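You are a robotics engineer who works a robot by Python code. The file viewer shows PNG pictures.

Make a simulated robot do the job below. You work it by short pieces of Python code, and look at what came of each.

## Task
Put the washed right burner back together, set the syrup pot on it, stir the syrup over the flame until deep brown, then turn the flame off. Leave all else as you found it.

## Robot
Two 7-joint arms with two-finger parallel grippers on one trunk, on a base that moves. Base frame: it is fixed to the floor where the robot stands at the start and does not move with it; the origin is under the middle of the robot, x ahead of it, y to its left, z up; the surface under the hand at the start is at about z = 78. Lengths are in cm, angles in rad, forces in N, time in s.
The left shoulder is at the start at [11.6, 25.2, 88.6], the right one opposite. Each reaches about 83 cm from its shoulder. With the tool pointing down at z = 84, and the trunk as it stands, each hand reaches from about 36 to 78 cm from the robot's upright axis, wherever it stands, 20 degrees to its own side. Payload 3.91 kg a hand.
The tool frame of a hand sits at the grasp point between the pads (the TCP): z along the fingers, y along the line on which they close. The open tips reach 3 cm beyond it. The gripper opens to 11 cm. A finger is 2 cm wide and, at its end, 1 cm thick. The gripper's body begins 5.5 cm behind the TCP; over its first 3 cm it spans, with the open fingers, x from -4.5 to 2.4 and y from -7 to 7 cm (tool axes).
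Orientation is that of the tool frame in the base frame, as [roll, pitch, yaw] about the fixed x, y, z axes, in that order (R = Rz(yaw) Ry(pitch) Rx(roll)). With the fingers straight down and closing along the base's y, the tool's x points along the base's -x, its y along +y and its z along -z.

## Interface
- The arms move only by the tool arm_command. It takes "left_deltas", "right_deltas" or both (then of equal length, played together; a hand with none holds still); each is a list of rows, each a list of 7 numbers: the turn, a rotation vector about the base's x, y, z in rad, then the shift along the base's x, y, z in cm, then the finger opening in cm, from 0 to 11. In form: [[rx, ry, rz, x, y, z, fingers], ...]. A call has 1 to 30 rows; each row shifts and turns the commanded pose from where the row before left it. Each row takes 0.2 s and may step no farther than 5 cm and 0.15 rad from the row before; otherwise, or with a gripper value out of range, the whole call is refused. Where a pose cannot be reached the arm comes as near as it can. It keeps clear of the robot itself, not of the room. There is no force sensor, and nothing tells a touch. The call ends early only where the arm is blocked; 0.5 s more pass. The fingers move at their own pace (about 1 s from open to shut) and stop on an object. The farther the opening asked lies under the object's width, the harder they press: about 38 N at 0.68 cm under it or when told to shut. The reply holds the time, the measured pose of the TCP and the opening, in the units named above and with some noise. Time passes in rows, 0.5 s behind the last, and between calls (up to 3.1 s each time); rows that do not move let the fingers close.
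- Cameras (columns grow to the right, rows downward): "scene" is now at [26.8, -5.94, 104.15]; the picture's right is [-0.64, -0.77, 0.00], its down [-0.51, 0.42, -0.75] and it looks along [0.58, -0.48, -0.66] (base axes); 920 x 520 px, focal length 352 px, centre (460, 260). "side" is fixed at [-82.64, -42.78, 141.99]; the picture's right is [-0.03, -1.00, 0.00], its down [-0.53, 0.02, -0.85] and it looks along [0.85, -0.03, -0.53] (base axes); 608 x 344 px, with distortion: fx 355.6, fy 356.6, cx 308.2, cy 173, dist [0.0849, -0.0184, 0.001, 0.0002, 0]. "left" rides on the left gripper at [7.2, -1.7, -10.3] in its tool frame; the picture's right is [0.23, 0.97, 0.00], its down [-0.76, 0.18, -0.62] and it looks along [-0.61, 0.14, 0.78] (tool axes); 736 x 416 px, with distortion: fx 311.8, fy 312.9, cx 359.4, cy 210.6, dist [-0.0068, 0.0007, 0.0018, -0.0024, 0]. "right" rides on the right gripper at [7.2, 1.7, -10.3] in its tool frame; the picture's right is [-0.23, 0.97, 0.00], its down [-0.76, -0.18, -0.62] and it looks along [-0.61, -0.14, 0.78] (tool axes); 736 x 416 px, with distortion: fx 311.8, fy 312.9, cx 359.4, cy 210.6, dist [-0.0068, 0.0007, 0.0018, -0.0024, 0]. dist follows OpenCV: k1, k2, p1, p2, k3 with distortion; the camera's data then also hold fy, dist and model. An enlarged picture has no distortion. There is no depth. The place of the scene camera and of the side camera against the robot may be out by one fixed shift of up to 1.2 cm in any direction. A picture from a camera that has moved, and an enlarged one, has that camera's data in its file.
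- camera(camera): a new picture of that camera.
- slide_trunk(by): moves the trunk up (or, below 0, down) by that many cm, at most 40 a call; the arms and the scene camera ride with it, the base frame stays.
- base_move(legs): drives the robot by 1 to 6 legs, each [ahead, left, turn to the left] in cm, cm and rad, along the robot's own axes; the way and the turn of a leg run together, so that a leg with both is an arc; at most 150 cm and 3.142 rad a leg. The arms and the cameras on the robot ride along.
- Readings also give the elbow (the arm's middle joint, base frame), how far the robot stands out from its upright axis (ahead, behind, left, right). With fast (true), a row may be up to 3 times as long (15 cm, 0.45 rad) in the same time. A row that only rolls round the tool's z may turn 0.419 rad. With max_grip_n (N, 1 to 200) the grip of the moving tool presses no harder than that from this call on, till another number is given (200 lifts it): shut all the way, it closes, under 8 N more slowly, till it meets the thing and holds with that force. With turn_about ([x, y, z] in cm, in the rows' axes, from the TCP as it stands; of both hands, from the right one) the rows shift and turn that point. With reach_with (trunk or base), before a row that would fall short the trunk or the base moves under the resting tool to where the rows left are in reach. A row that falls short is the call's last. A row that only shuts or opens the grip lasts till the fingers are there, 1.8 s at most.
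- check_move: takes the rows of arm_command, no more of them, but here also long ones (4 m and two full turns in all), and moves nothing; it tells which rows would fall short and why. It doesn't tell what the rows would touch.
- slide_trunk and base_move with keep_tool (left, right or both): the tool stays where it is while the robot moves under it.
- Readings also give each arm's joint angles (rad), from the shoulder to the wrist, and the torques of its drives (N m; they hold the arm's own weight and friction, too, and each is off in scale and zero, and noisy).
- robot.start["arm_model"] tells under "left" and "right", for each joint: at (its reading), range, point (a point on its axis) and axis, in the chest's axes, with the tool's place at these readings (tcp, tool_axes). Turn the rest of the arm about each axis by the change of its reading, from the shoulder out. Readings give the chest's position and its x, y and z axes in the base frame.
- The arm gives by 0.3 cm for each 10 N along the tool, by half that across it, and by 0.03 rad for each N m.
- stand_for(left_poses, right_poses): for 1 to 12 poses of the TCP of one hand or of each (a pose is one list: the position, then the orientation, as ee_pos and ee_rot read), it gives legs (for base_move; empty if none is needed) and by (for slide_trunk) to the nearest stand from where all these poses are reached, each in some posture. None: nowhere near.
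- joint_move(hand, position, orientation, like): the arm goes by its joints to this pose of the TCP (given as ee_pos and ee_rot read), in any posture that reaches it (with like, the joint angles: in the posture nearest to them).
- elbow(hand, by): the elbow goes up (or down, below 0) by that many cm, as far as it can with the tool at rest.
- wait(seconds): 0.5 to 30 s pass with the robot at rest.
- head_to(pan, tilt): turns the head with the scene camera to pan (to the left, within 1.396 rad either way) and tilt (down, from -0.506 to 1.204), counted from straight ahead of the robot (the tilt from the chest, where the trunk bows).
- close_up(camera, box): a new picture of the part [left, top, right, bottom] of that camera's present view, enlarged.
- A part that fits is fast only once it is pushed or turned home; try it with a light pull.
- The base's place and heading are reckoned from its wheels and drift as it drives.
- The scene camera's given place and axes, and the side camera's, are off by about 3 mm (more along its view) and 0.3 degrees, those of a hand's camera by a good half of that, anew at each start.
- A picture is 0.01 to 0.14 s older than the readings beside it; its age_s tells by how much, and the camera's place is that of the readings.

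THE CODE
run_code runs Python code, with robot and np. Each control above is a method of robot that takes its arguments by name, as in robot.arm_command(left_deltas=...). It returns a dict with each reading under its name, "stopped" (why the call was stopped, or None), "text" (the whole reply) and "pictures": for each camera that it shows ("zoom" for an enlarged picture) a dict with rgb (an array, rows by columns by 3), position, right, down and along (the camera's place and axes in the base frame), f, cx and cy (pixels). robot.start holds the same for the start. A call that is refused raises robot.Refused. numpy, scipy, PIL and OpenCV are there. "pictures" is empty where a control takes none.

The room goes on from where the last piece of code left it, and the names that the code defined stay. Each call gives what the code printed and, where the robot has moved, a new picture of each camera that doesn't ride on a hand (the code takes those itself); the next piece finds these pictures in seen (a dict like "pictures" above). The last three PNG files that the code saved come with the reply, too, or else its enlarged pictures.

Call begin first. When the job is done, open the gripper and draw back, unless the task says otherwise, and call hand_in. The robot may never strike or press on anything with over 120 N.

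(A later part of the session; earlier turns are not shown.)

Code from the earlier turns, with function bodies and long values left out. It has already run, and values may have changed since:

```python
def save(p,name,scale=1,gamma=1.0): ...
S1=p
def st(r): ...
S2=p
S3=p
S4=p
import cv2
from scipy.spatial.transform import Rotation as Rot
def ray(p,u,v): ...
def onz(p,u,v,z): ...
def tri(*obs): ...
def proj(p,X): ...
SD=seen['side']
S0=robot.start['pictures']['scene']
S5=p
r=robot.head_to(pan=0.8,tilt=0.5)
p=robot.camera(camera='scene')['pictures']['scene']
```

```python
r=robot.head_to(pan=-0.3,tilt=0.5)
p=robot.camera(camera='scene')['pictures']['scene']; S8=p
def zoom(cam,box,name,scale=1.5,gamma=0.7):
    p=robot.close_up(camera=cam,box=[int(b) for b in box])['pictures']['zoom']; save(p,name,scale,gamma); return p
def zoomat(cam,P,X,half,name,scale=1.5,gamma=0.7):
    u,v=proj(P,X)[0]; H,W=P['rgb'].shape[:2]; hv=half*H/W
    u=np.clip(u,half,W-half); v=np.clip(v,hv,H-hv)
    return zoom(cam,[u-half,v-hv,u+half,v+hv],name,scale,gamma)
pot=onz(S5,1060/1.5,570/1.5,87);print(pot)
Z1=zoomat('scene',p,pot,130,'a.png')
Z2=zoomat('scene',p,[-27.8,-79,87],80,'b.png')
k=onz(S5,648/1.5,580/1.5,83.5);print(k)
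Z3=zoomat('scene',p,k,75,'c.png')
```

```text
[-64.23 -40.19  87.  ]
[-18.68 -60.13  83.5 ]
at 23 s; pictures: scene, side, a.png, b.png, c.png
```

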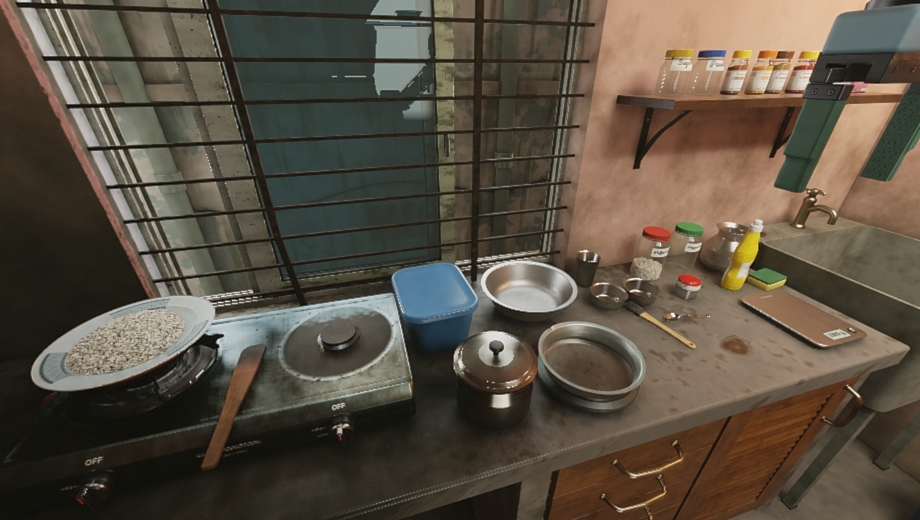

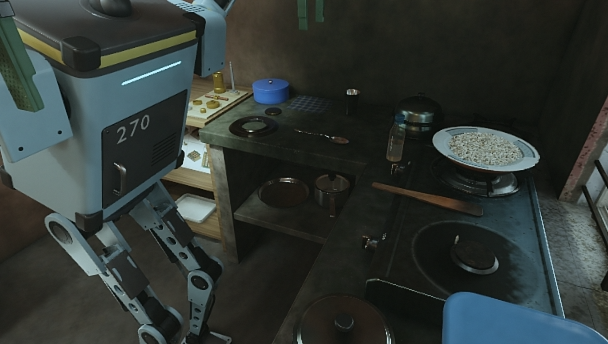

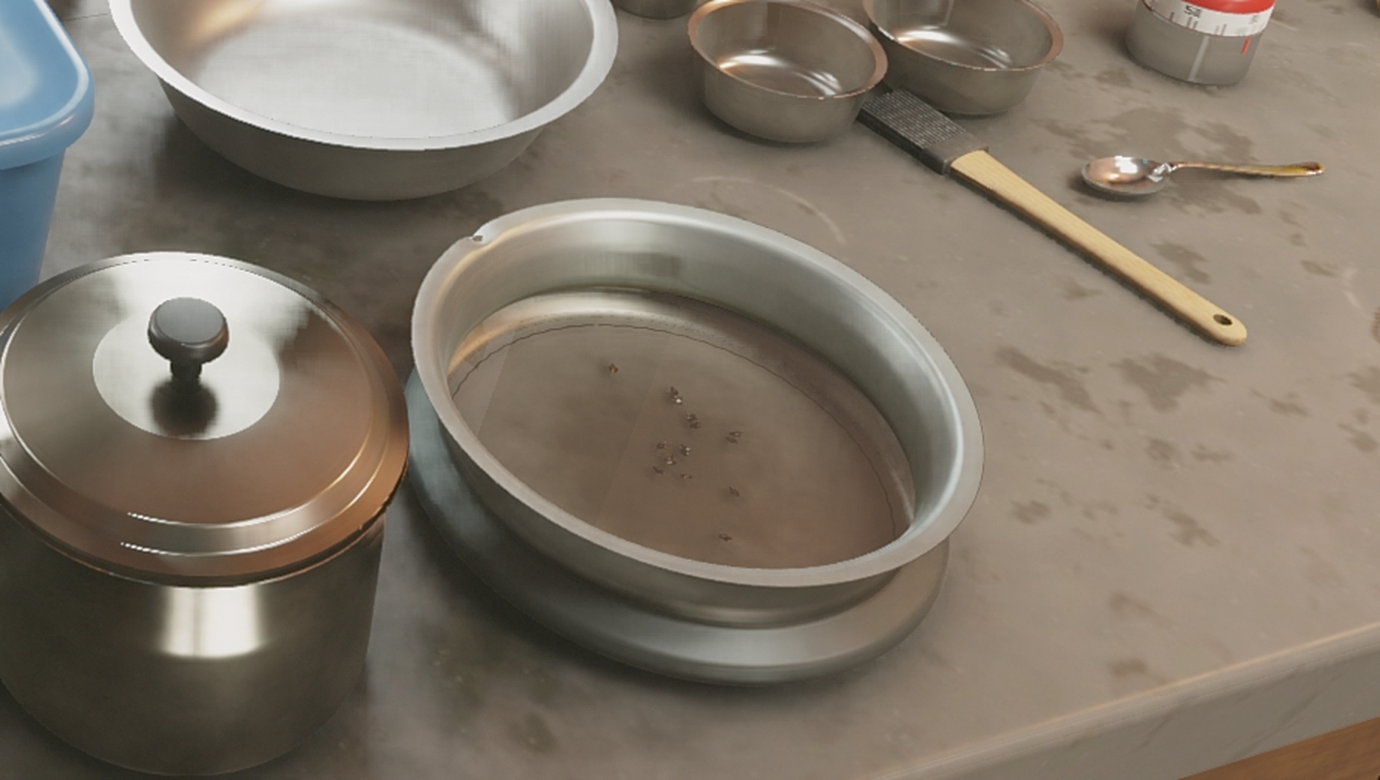

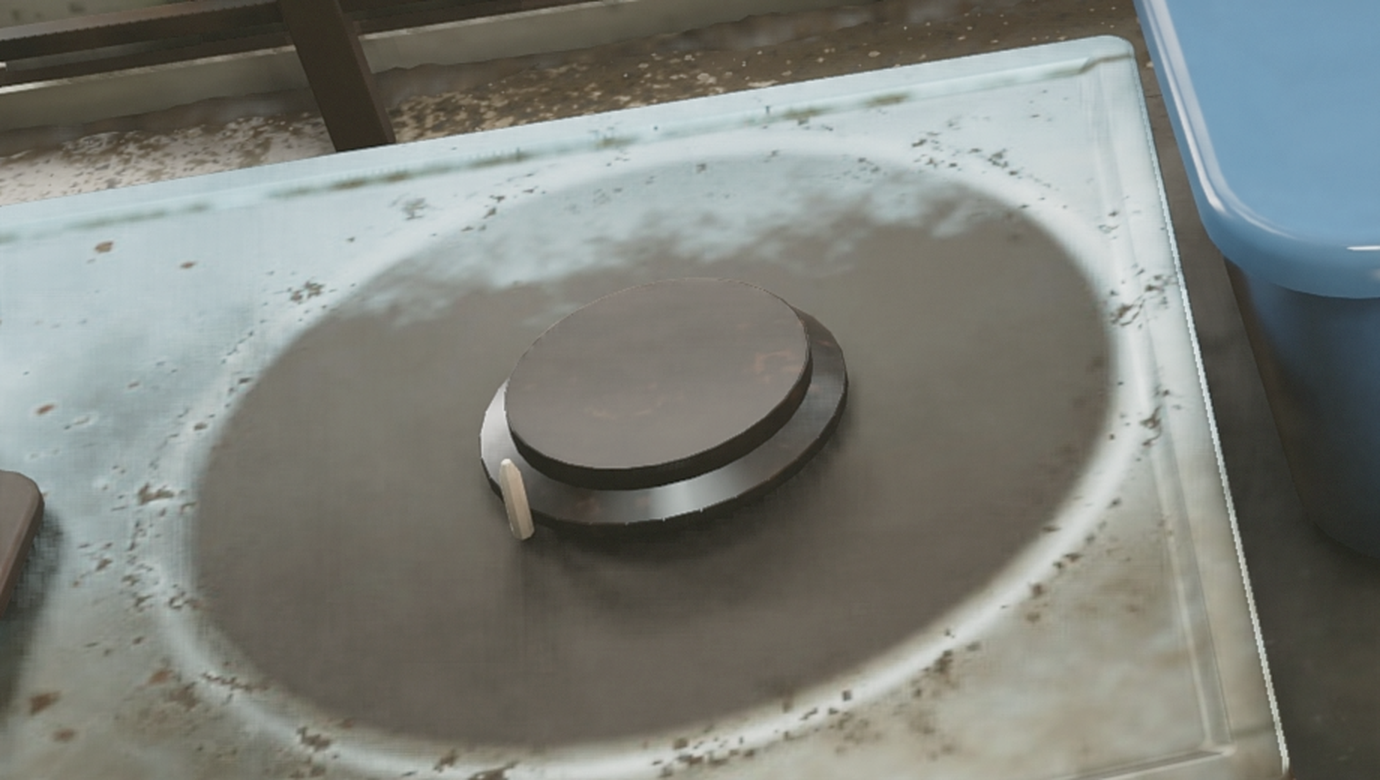

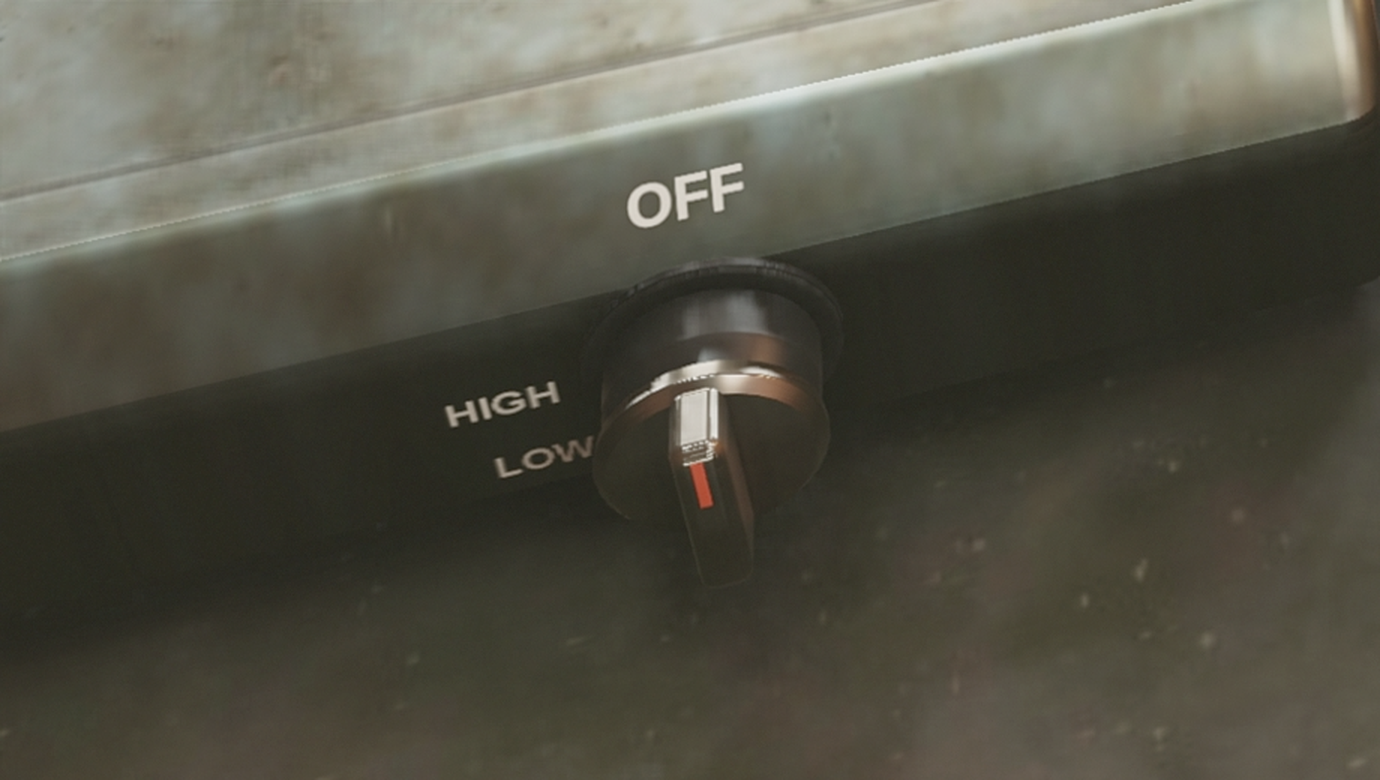

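```python
r=robot.head_to(pan=0.6,tilt=0.5)
p=robot.camera(camera='scene')['pictures']['scene']; S9=p
Z4=zoomat('scene',p,[45,-115,81],100,'a.png',gamma=0.55)
Z5=zoomat('scene',p,onz(S5,425/1.5,465/1.5,88),90,'b.png',gamma=0.55)
Z6=zoomat('scene',p,onz(S5,520/1.5,520/1.5,87),120,'c.png',gamma=0.6)
```

```text
at 24 s; pictures: scene, side, a.png, b.png, c.png
```

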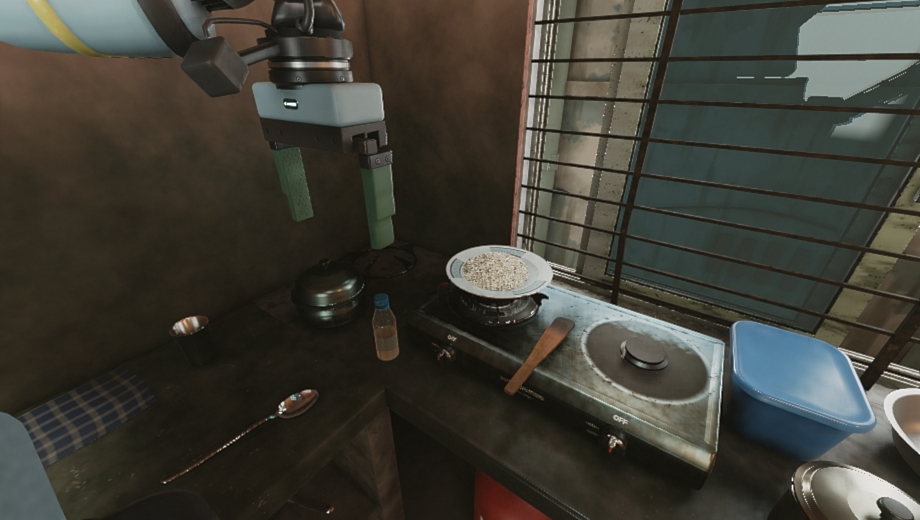

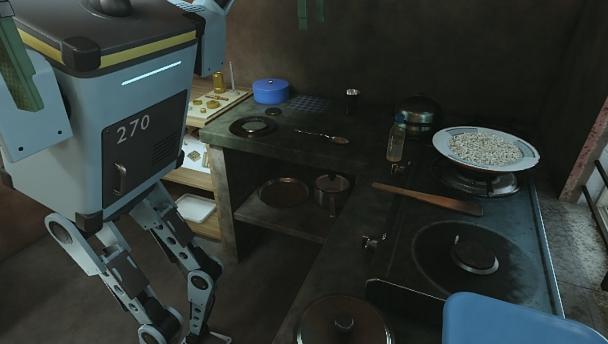

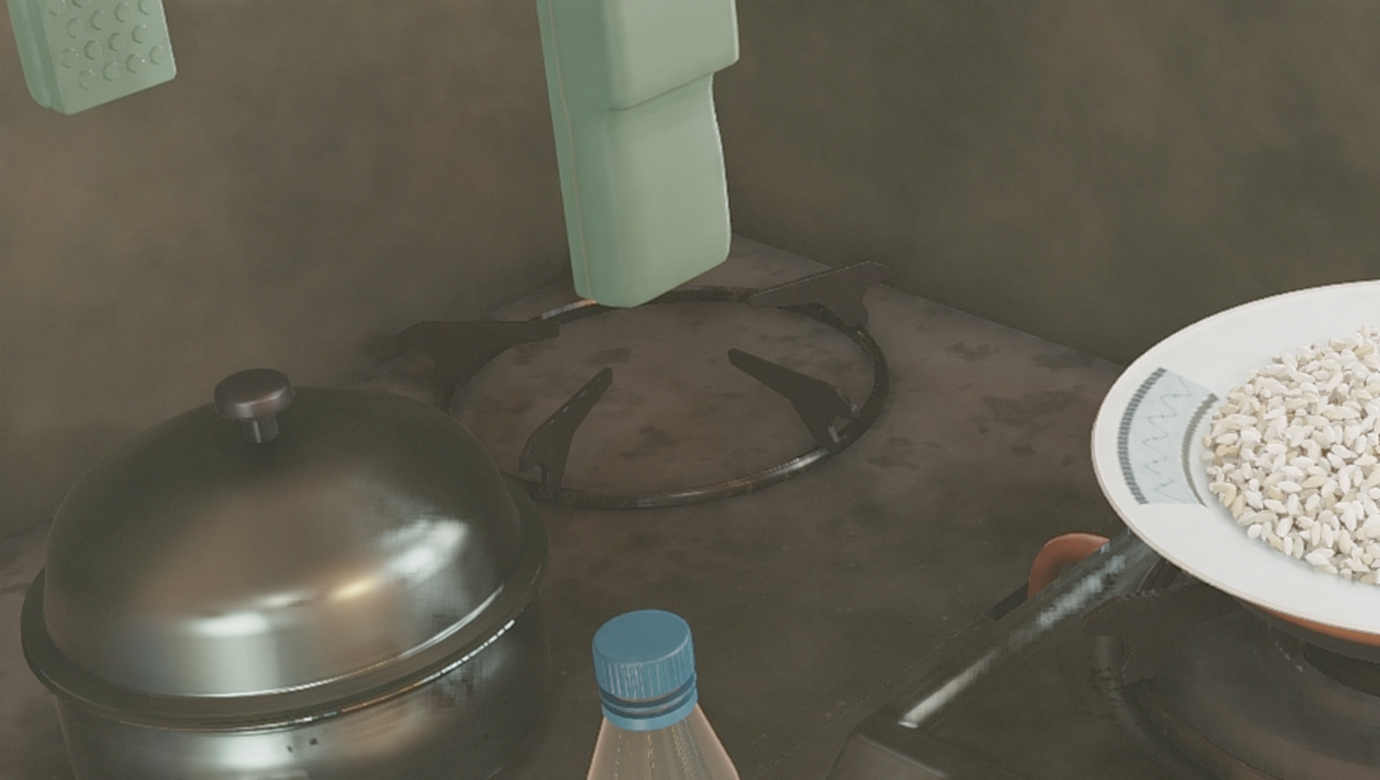

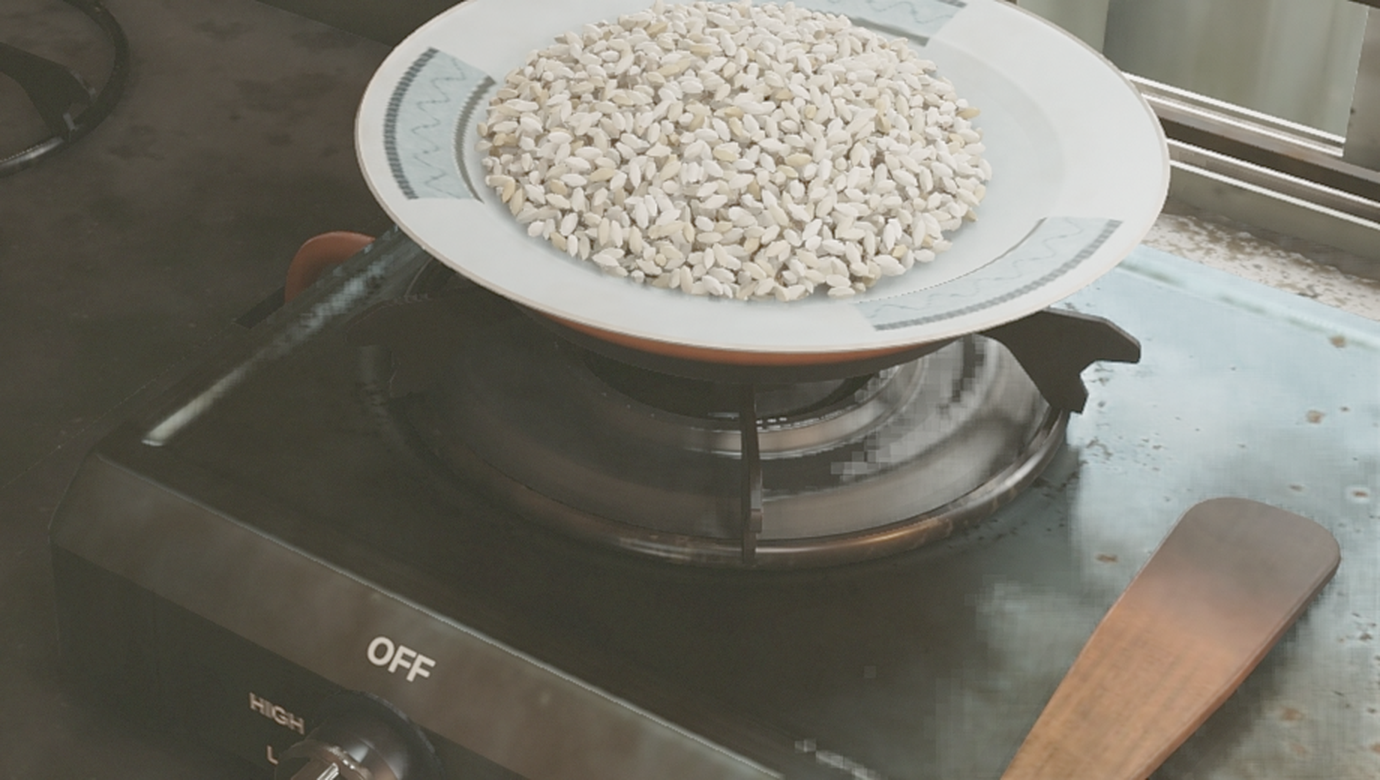

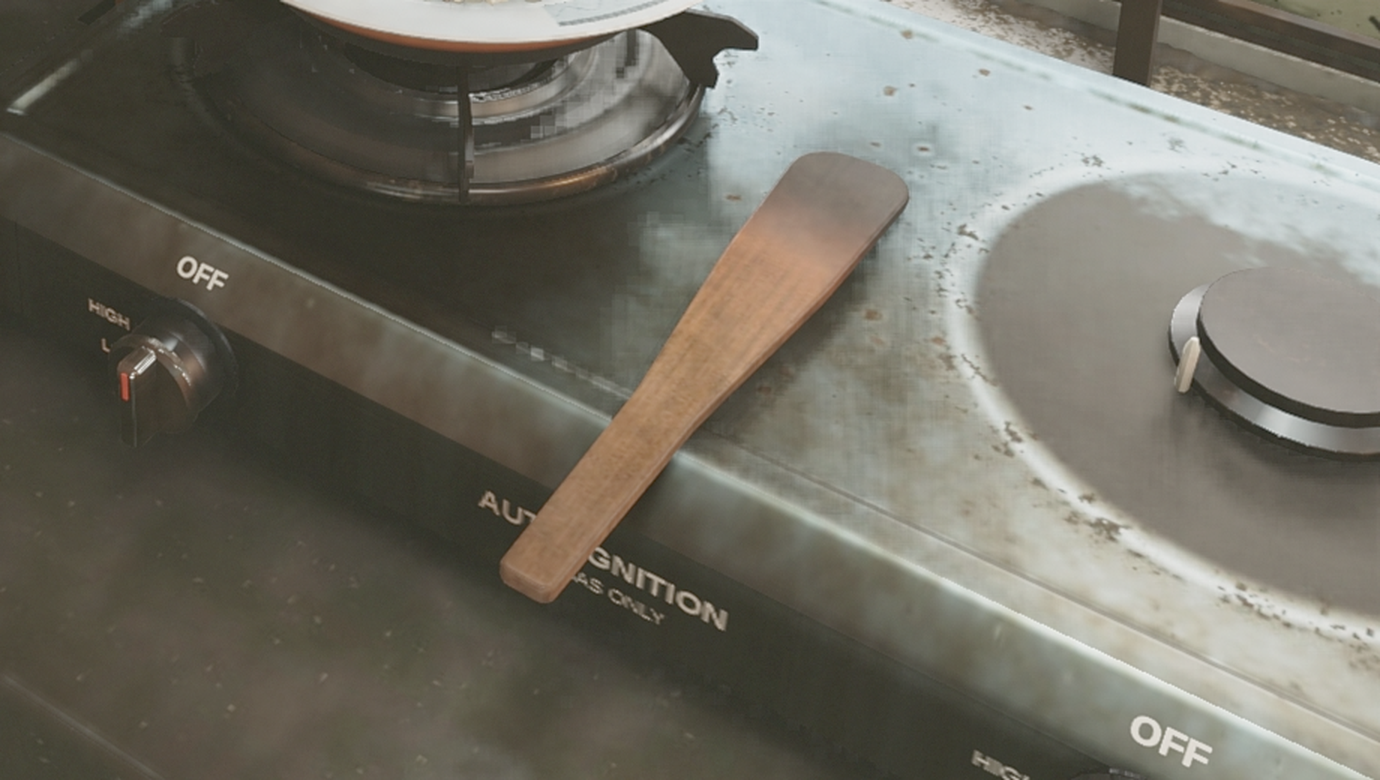

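```python
PSI=-1.983
RW=Rot.from_euler('z',PSI).as_matrix()   # room -> base
def toR(x): return RW.T@np.array(x,float)
def toB(x): return RW@np.array(x,float)
def conv(p):
    if p.get('room'): return p
    q=dict(p)
    for k in ['position','right','down','along']: q[k]=toR(p[k])
    q['room']=True
    return q
for n in ['S0','S1','S2','S3','S4','S5','S6','S7','S8','S9','SD','Z1','Z2','Z3','Z4','Z5','Z6']:
    globals()[n]=conv(globals()[n])
def cam(c,name=None,scale=1.5,gamma=0.65):
    p=conv(robot.camera(camera=c)['pictures'][c])
    if name: save(p,name,scale,gamma)
    return p
def zoom(c,box,name=None,scale=1.5,gamma=0.65):
    p=conv(robot.close_up(camera=c,box=[int(b) for b in box])['pictures']['zoom'])
    if name: save(p,name,scale,gamma)
    return p
def zoomat(c,X,half,name=None,scale=1.5,gamma=0.65):
    P=cam(c)
    u,v=proj(P,X)[0]; H,W=P['rgb'].shape[:2]; hv=half*H/W
    u=np.clip(u,half,W-half); v=np.clip(v,hv,H-hv)
    return zoom(c,[u-half,v-hv,u+half,v+hv],name,scale,gamma)
from scipy.optimize import least_squares
def fitc(P):
    P=np.array(P)[:,:2]; A=np.c_[2*P,np.ones(len(P))]; s=np.linalg.lstsq(A,(P**2).sum(1),rcond=None)[0]
    r=np.sqrt(s[2]+s[0]**2+s[1]**2); return s[:2],r,np.abs(np.linalg.norm(P-s[:2],axis=1)-r).max()
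def circ(p,pts,z,s=1.5): return fitc([onz(p,u/s,v/s,z) for u,v in pts])
print('tray outer',circ(S3,[(678,512),(831,515),(755,456),(752,582),(700,473),(810,562)],78.3))
print('tray inner',circ(S3,[(712,512),(798,512),(755,476),(752,545)],79.5))
print('cap',circ(S3,[(735,422),(783,422),(758,407),(758,437)],79.3))
print('burner top',circ(Z2,[(505,405),(811,350),(690,278),(610,470),(560,318),(760,415)],87.5))
print('burner base',circ(Z2,[(480,435),(847,375),(600,523),(760,470),(810,312)],86.5))
print('well',circ(Z2,[(190,520),(1115,350),(530,748),(800,150),(340,300),(900,630)],85.5))
print('pin top',tri((Z2,507/1.5,461/1.5),(Z6,1193/1.5,338/1.5),(SD,457.5,235.5)))
print('pin bottom',tri((Z2,525/1.5,538/1.5),(Z6,1183/1.5,391/1.5),(SD,455.5,243)))
print('OFF',tri((Z3,686/1.5,195/1.5),(Z6,1170/1.5,741/1.5),(SD,385.5,236)))
print('grate',circ(Z4,[(888,380),(650,505),(800,468),(540,495),(700,288),(560,310),(440,400)],78.4))
print('pot rim',circ(Z1,[(412,320),(985,460),(620,198),(750,585),(500,490),(860,290)],87))
print('spat tip',tri((Z6,525/1.5,582/1.5),(S5,490/1.5,587/1.5),(SD,372.5,184.5)))
print('spat blade',tri((Z6,860/1.5,160/1.5),(S5,552/1.5,447/1.5),(SD,482,210)))
print('corner',toR([25.52,-66.62,78.2]),'bottle',toR([28.5,-77.2,94.6]))
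print('dome knob',tri((Z4,254/1.5,388/1.5),(S1,401,108),(SD,422,95)))
```

```text
tray outer (array([-0.79, 61.88]), np.float64(10.18256028807159), np.float64(0.3316775206140097))
tray inner (array([-0.79, 61.52]), np.float64(5.699784418271122), np.float64(0.03487243273166207))
cap (array([-0.39, 78.68]), np.float64(3.6323058858499633), np.float64(0.17964500539825412))
burner top (array([84.23,  7.11]), np.float64(3.755546927848166), np.float64(0.13152160623819675))
burner base (array([84.31,  7.13]), np.float64(4.539766618359635), np.float64(0.2231954681597088))
well (array([85.01,  7.17]), np.float64(11.506693090678302), np.float64(0.251630249727679))
pin top (array([80.63, 10.48, 88.02]), [0.2, 0.34, 0.48])
pin bottom (array([80.58, 10.42, 85.69]), [0.11, 0.22, 0.33])
OFF (array([65.63,  7.  , 85.31]), [0.09, 0.22, 0.26])
grate (array([90.1 , 92.38]), np.float64(11.49490631884077), np.float64(0.1782386831955698))
pot rim (array([ 63.66, -43.03]), np.float64(10.424968468465458), np.float64(0.42432633609289105))
spat tip (array([58.27, 24.99, 86.79]), [0.32, 0.19, 0.33])
spat blade (array([85.84, 24.64, 86.25]), [0.25, 0.04, 0.2])
corner [50.82 50.07 78.2 ] bottle [59.32 57.04 94.6 ]
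dome knob (array([62.8 , 82.57, 93.73]), [0.97, 0.74, 0.3])
at 24 s; pictures: none, as the robot has not moved
```

```python
import time
LAST={}
def upd(r):
    if 'left_ee_pos' in r: LAST.clear(); LAST.update(r)
    return r
upd(robot.wait(seconds=0.5))
def pose(h):
    return toR(LAST[h+'_ee_pos']), RW.T@Rot.from_euler('xyz',LAST[h+'_ee_rot']).as_matrix()
def base():
    x,y,hd=LAST['robot x, y, heading']; p=toR([x,y,0]); return np.array([p[0],p[1],(hd-PSI+np.pi)%(2*np.pi)-np.pi])
R0=np.diag([-1.,1,-1])
def Rz(a): return Rot.from_euler('z',a).as_matrix()
def Ry(a): return Rot.from_euler('y',a).as_matrix()
def Rx(a): return Rot.from_euler('x',a).as_matrix()
D=np.pi/180
def Rt(yaw=0,tilt=0,roll=0): return Rz(yaw*D)@Ry(-tilt*D)@R0@Rz(roll*D)
def bpose(p,R): return list(map(float,toB(p)))+list(map(float,Rot.from_matrix(RW@R).as_euler('xyz')))
def info(hs=('left','right')):
    b=base(); print('t %.1f stopped %s base %.1f %.1f %.1fdeg trunk %s out %s'%(LAST['t'],LAST['stopped'],b[0],b[1],b[2]/D,LAST['trunk travel left (down, up)'],LAST['stands out']))
    for h in hs:
        p,R=pose(h); print(' ',h,p,'z',R[:,2],'y',R[:,1],'w',LAST[h+'_gripper_width'],'elb',toR(LAST[h+'_elbow']),'\n     q',LAST[h+'_joint angles'],'tq',LAST[h+'_joint torques'])
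AM=robot.start['arm_model']
def chest():
    return toR(LAST['chest position']), RW.T@np.array(LAST['chest axes']).T
def fk(h,q,ch=None):
    m=AM[h]; Rr=np.eye(3); t=np.zeros(3); pts=[]
    for i in range(7):
        p=np.array(m['point'][i]); a=np.array(m['axis'][i]); a=a/np.linalg.norm(a)
        pts.append(Rr@p+t)
        Ri=Rot.from_rotvec(a*(q[i]-m['at'][i])).as_matrix()
        t=t+Rr@(p-Ri@p); Rr=Rr@Ri
    tcp=Rr@np.array(m['tcp'])+t; Rtool=Rr@np.array(m['tool_axes']).T
    c,C=ch if ch is not None else chest()
    return C@tcp+c, C@Rtool, np.array([C@p+c for p in pts])
for h in ['left','right']:
    p,R,pts=fk(h,LAST[h+'_joint angles']); print(p,pose(h)[0],np.abs(R-pose(h)[1]).max()); print(pts)
info()
for tilt in [0,30,45,60]:
  for hand in ['left','right']:
    ps=[bpose([85,87,83],Rt(45,tilt))]
    try:
        r=robot.stand_for(**{hand+'_poses':ps}); print(tilt,hand,r['text'])
    except Exception as e: print(e)
```

```text
[ 36.51  35.13 127.81] [ 36.62  35.18 127.75] 0.0011033249803002964
[[  4.24  18.3  118.97]
 [  4.05  25.3  118.97]
 [  5.12  33.07 125.16]
 [ 10.25  50.09 140.5 ]
 [ 19.31  46.65 143.9 ]
 [ 36.48  35.12 146.81]
 [ 36.49  35.12 141.32]]
[ 40.09 -44.35 132.58] [ 40.2  -44.26 132.63] 0.0013799895952361536
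[[  5.23 -18.09 118.97]
 [  5.42 -25.09 118.97]
 [  6.42 -32.69 125.37]
 [ 11.54 -49.49 140.97]
 [ 20.7  -49.46 145.62]
 [ 40.07 -44.37 151.58]
 [ 40.07 -44.36 146.08]]
t 24.7 stopped None base -0.1 0.1 1.4deg trunk [-44.8, 6.7] out [43.5, 28.0, 58.0, 57.3]
  left [ 36.62  35.18 127.75] z [ 0. -0. -1.] y [-0.03  1.   -0.  ] w 10.96 elb [ 10.45  50.32 140.62] 
     q [0.162, 2.255, 0.663, 1.829, -0.819, 1.71, -2.524] tq [9.31, 9.38, 7.41, -4.67, 0.04, -0.01, 0.02]
  right [ 40.2  -44.26 132.63] z [-0.  0. -1.] y [-0.03  1.    0.  ] w 11.0 elb [ 11.39 -49.48 140.97] 
     q [0.241, 2.272, 0.464, 1.48, 2.271, -1.859, 0.229] tq [9.23, 10.27, 6.8, -5.01, -0.02, 0.16, -0.07]
0 left legs: [[30.0, 22.5, 0.0], [0.0, 0.0, -0.262]]
by: -20.0
0 right legs: [[22.5, 37.5, 0.0], [0.0, 0.0, 1.571]]
by: -10.0
30 left legs: [[30.0, 22.5, 0.0]]
by: -20.0
30 right legs: [[22.5, 30.0, 0.0], [0.0, 0.0, 1.571]]
by: -20.0
45 left legs: [[30.0, 22.5, 0.0]]
by: -10.0
45 right legs: [[22.5, 30.0, 0.0], [0.0, 0.0, 1.571]]
by: -10.0
60 left legs: [[22.5, 22.5, 0.0]]
by: -20.0
60 right legs: [[22.5, 22.5, 0.0], [0.0, 0.0, 1.571]]
by: -20.0
at 25 s; pictures: scene, side
```

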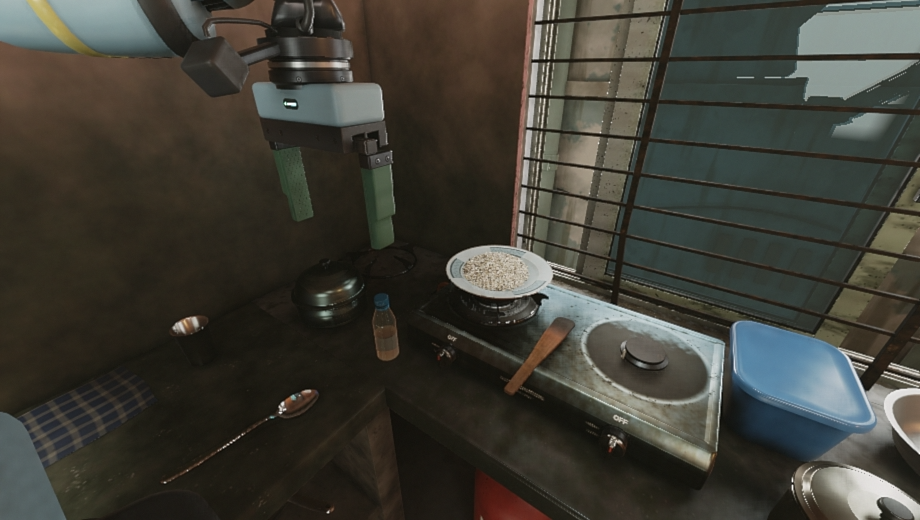

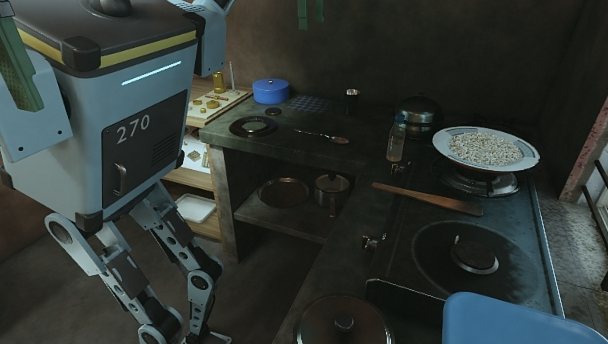

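```python
from scipy.spatial.transform import Slerp
GR={'left':11.0,'right':11.0}
def rows_for(h,wps,step=3.0,ang=0.12,n=None,start=None,ease=False):
    # wps: list of (p,R,grip) in the room frame; None keeps
    p0,R0_=start if start is not None else pose(h); g=GR[h]; rows=[]
    for wp in wps:
        p1,R1,g1=(list(wp)+[None]*3)[:3]
        p1=p0 if p1 is None else np.array(p1,float); R1=R0_ if R1 is None else R1
        if g1 is not None: g=g1
        rv=Rot.from_matrix(R1@R0_.T).as_rotvec(); d=p1-p0
        k=n or max(1,int(np.ceil(max(np.linalg.norm(d)/step,np.linalg.norm(rv)/ang)*(1.57 if ease else 1))))
        s=np.linspace(0,1,k+1)
        if ease: s=(1-np.cos(np.pi*s))/2
        for ds in np.diff(s): rows.append([float(x) for x in list(toB(rv*ds))+list(toB(d*ds))+[g]])
        p0,R0_=p1,R1
    return rows,g
def send(rowsd,**kw):
    n=max(len(v) for v in rowsd.values())
    for h in rowsd:
        while len(rowsd[h])<n: rowsd[h].append([0,0,0,0,0,0,rowsd[h][-1][6]])
    for i in range(0,n,30):
        r=upd(robot.arm_command(**{h+'_deltas':v[i:i+30] for h,v in rowsd.items()},**kw))
        for h,v in rowsd.items(): GR[h]=v[min(i+29,n-1)][6]
        if r['stopped']: print('STOPPED:',r['stopped']); break
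    return r
def go(h,p=None,R=None,g=None,step=3.0,ang=0.12,ease=False,**kw):
    rows,_=rows_for(h,[(p,R,g)],step,ang,ease=ease); return send({h:rows},**kw)
def path(h,wps,step=3.0,ang=0.12,ease=False,**kw):
    rows,_=rows_for(h,wps,step,ang,ease=ease); return send({h:rows},**kw)
def chk(h,wps,step=3.0,ang=0.12):
    rows,_=rows_for(h,wps,step,ang)
    if len(rows)>30: rows,_=rows_for(h,wps,n=max(1,30//len(wps)))
    r=robot.check_move(**{h+'_deltas':rows}); print(r['text']); return r
def grip(h,g,**kw):
    return send({h:[[0,0,0,0,0,0,g]]},**kw)
p,R=pose('right')
chk('right',[([32,-42,122],Rt(0,-40))])
```

```text
every row is in reach
at 25 s; pictures: scene, side
```

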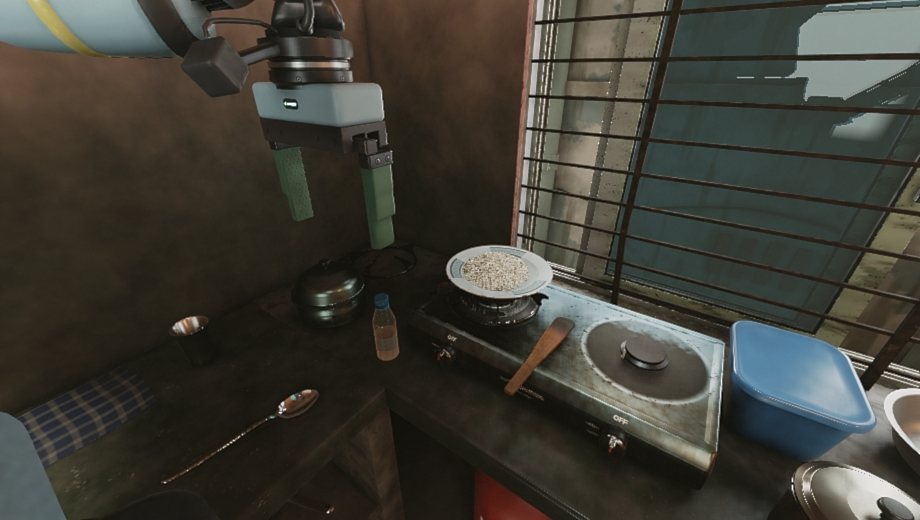

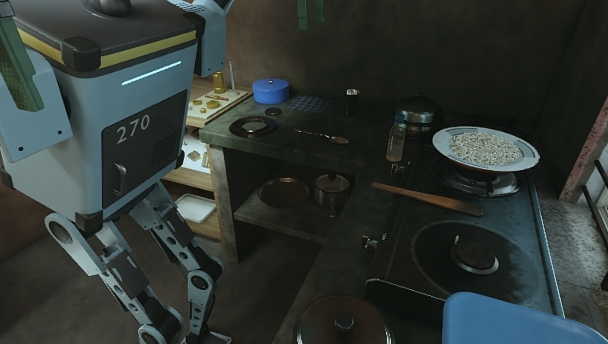

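```python
go('right',[32,-42,122],Rt(0,-40)); info(['right'])
H1=cam('right','a.png')
H2=cam('left','b.png')
print(H1['position'],H1['along'])
```

```text
t 26.3 stopped None base -0.1 0.1 1.4deg trunk [-44.8, 6.7] out [48.8, 28.0, 58.0, 55.8]
  right [ 31.92 -42.12 121.91] z [-0.64 -0.   -0.77] y [-0.  1. -0.] w 11.0 elb [ 13.91 -48.12 141.59] 
     q [0.141, 2.36, 0.155, 1.749, 2.505, -2.007, 0.288] tq [10.34, 9.15, 6.02, -5.43, 0.09, -0.56, -0.15]
[ 33.1  -40.47 134.47] [-0.03 -0.14 -0.99]
at 26 s; pictures: scene, side, a.png, b.png
```

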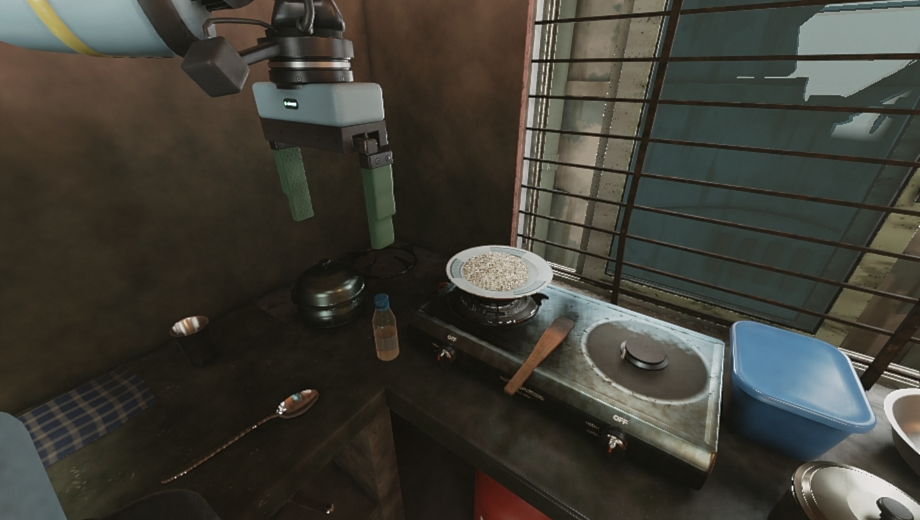

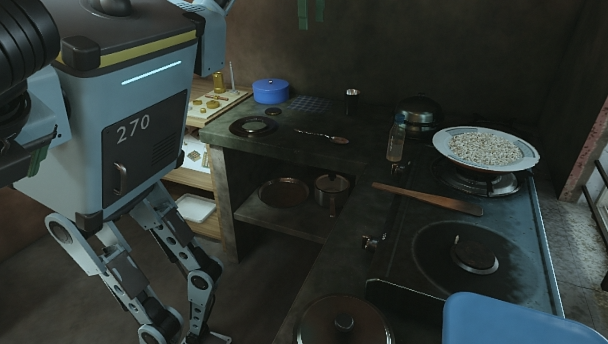

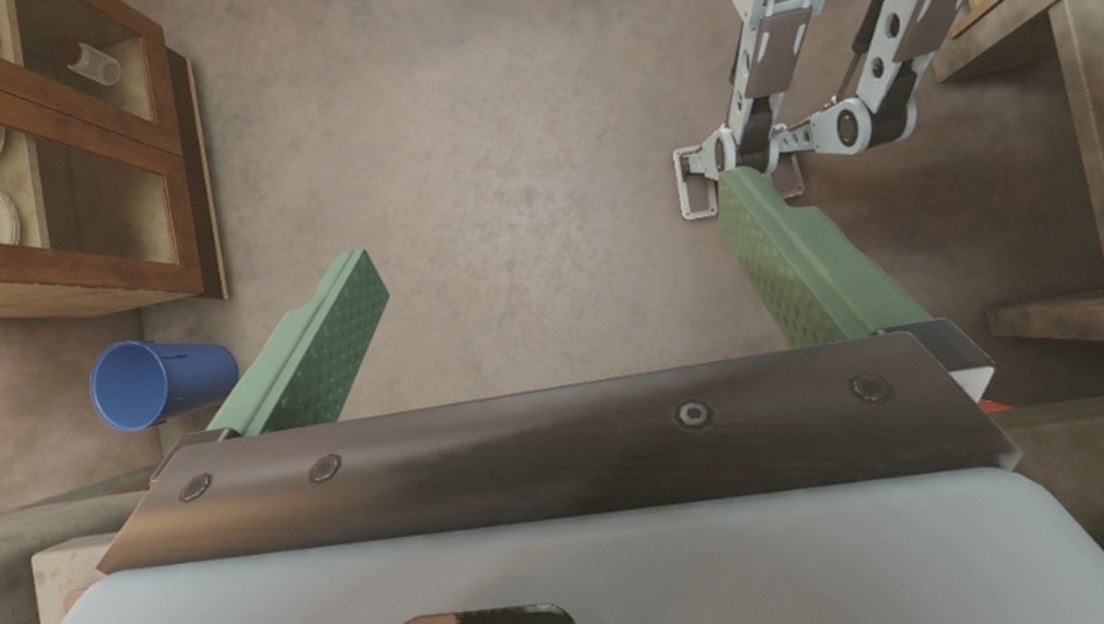

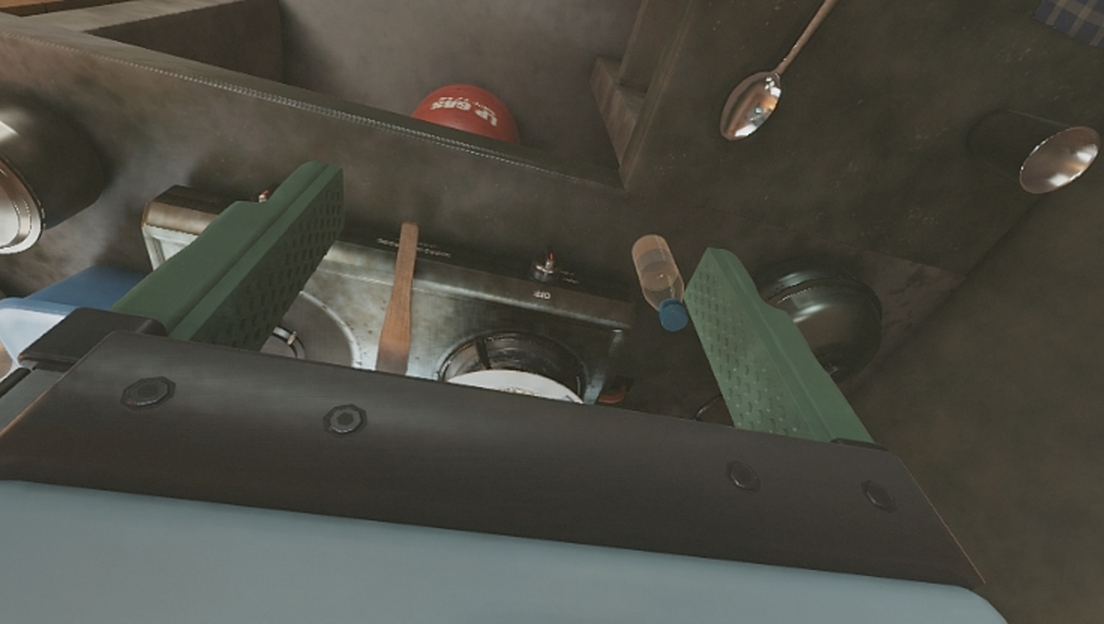

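```python
go('right',[42,-30,126],Rt(0,0)); 
def drive(a,b,hd,split=False,**kw):
    c=base(); d=Rz(-c[2])@np.array([a-c[0],b-c[1],0]); dh=(hd*D-c[2]+np.pi)%(2*np.pi)-np.pi
    legs=[]
    if np.linalg.norm(d)>0.3: legs.append([float(d[0]),float(d[1]),0])
    if abs(dh)>0.01: legs.append([0,0,float(dh)])
    if not legs: return
    r=upd(robot.base_move(legs=legs,**kw)); 
    if r['stopped']: print('STOPPED',r['stopped'])
    return r
def look(X):
    c,C=chest(); d=C.T@(np.array(X,float)-(c+C@np.array([3,0,22])))
    pan=np.arctan2(d[1],d[0]); tilt=np.arctan2(-d[2],np.hypot(d[0],d[1]))
    return upd(robot.head_to(pan=float(np.clip(pan,-1.39,1.39)),tilt=float(np.clip(tilt,-0.5,1.2))))
drive(0,0,90); drive(0,15,90); info()
look([0,68,78])
T1=cam('scene')
T2=zoomat('scene',[-0.8,61.7,79],110,'a.png',gamma=0.55)
T3=zoomat('scene',[-0.4,78.7,79],75,'b.png',gamma=0.55)
T4=zoomat('side',[-0.4,68,79],50,'c.png',2,gamma=0.55)
print(T1['position'])
```

```text
t 34.0 stopped None base 0.2 14.9 89.3deg trunk [-44.9, 6.6] out [46.3, 28.0, 58.0, 55.3]
  left [-33.43  52.71 127.84] z [ 0. -0. -1.] y [-1.    0.01 -0.  ] w 10.96 elb [-49.53  27.31 140.49] 
     q [0.159, 2.253, 0.661, 1.831, -0.82, 1.707, -2.524] tq [9.45, 9.16, 7.46, -4.61, 0.03, -0.03, 0.02]
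  right [ 31.85  55.73 125.95] z [-0.  0. -1.] y [-1.    0.04  0.  ] w 11.0 elb [ 47.42  29.39 142.43] 
     q [0.042, 2.368, 0.672, 1.775, 2.346, -1.593, 0.642] tq [11.5, 5.98, 6.42, -5.66, -0.03, 0.23, -0.08]
[  0.35  33.2  137.7 ]
at 35 s; pictures: scene, side, a.png, b.png, c.png
```

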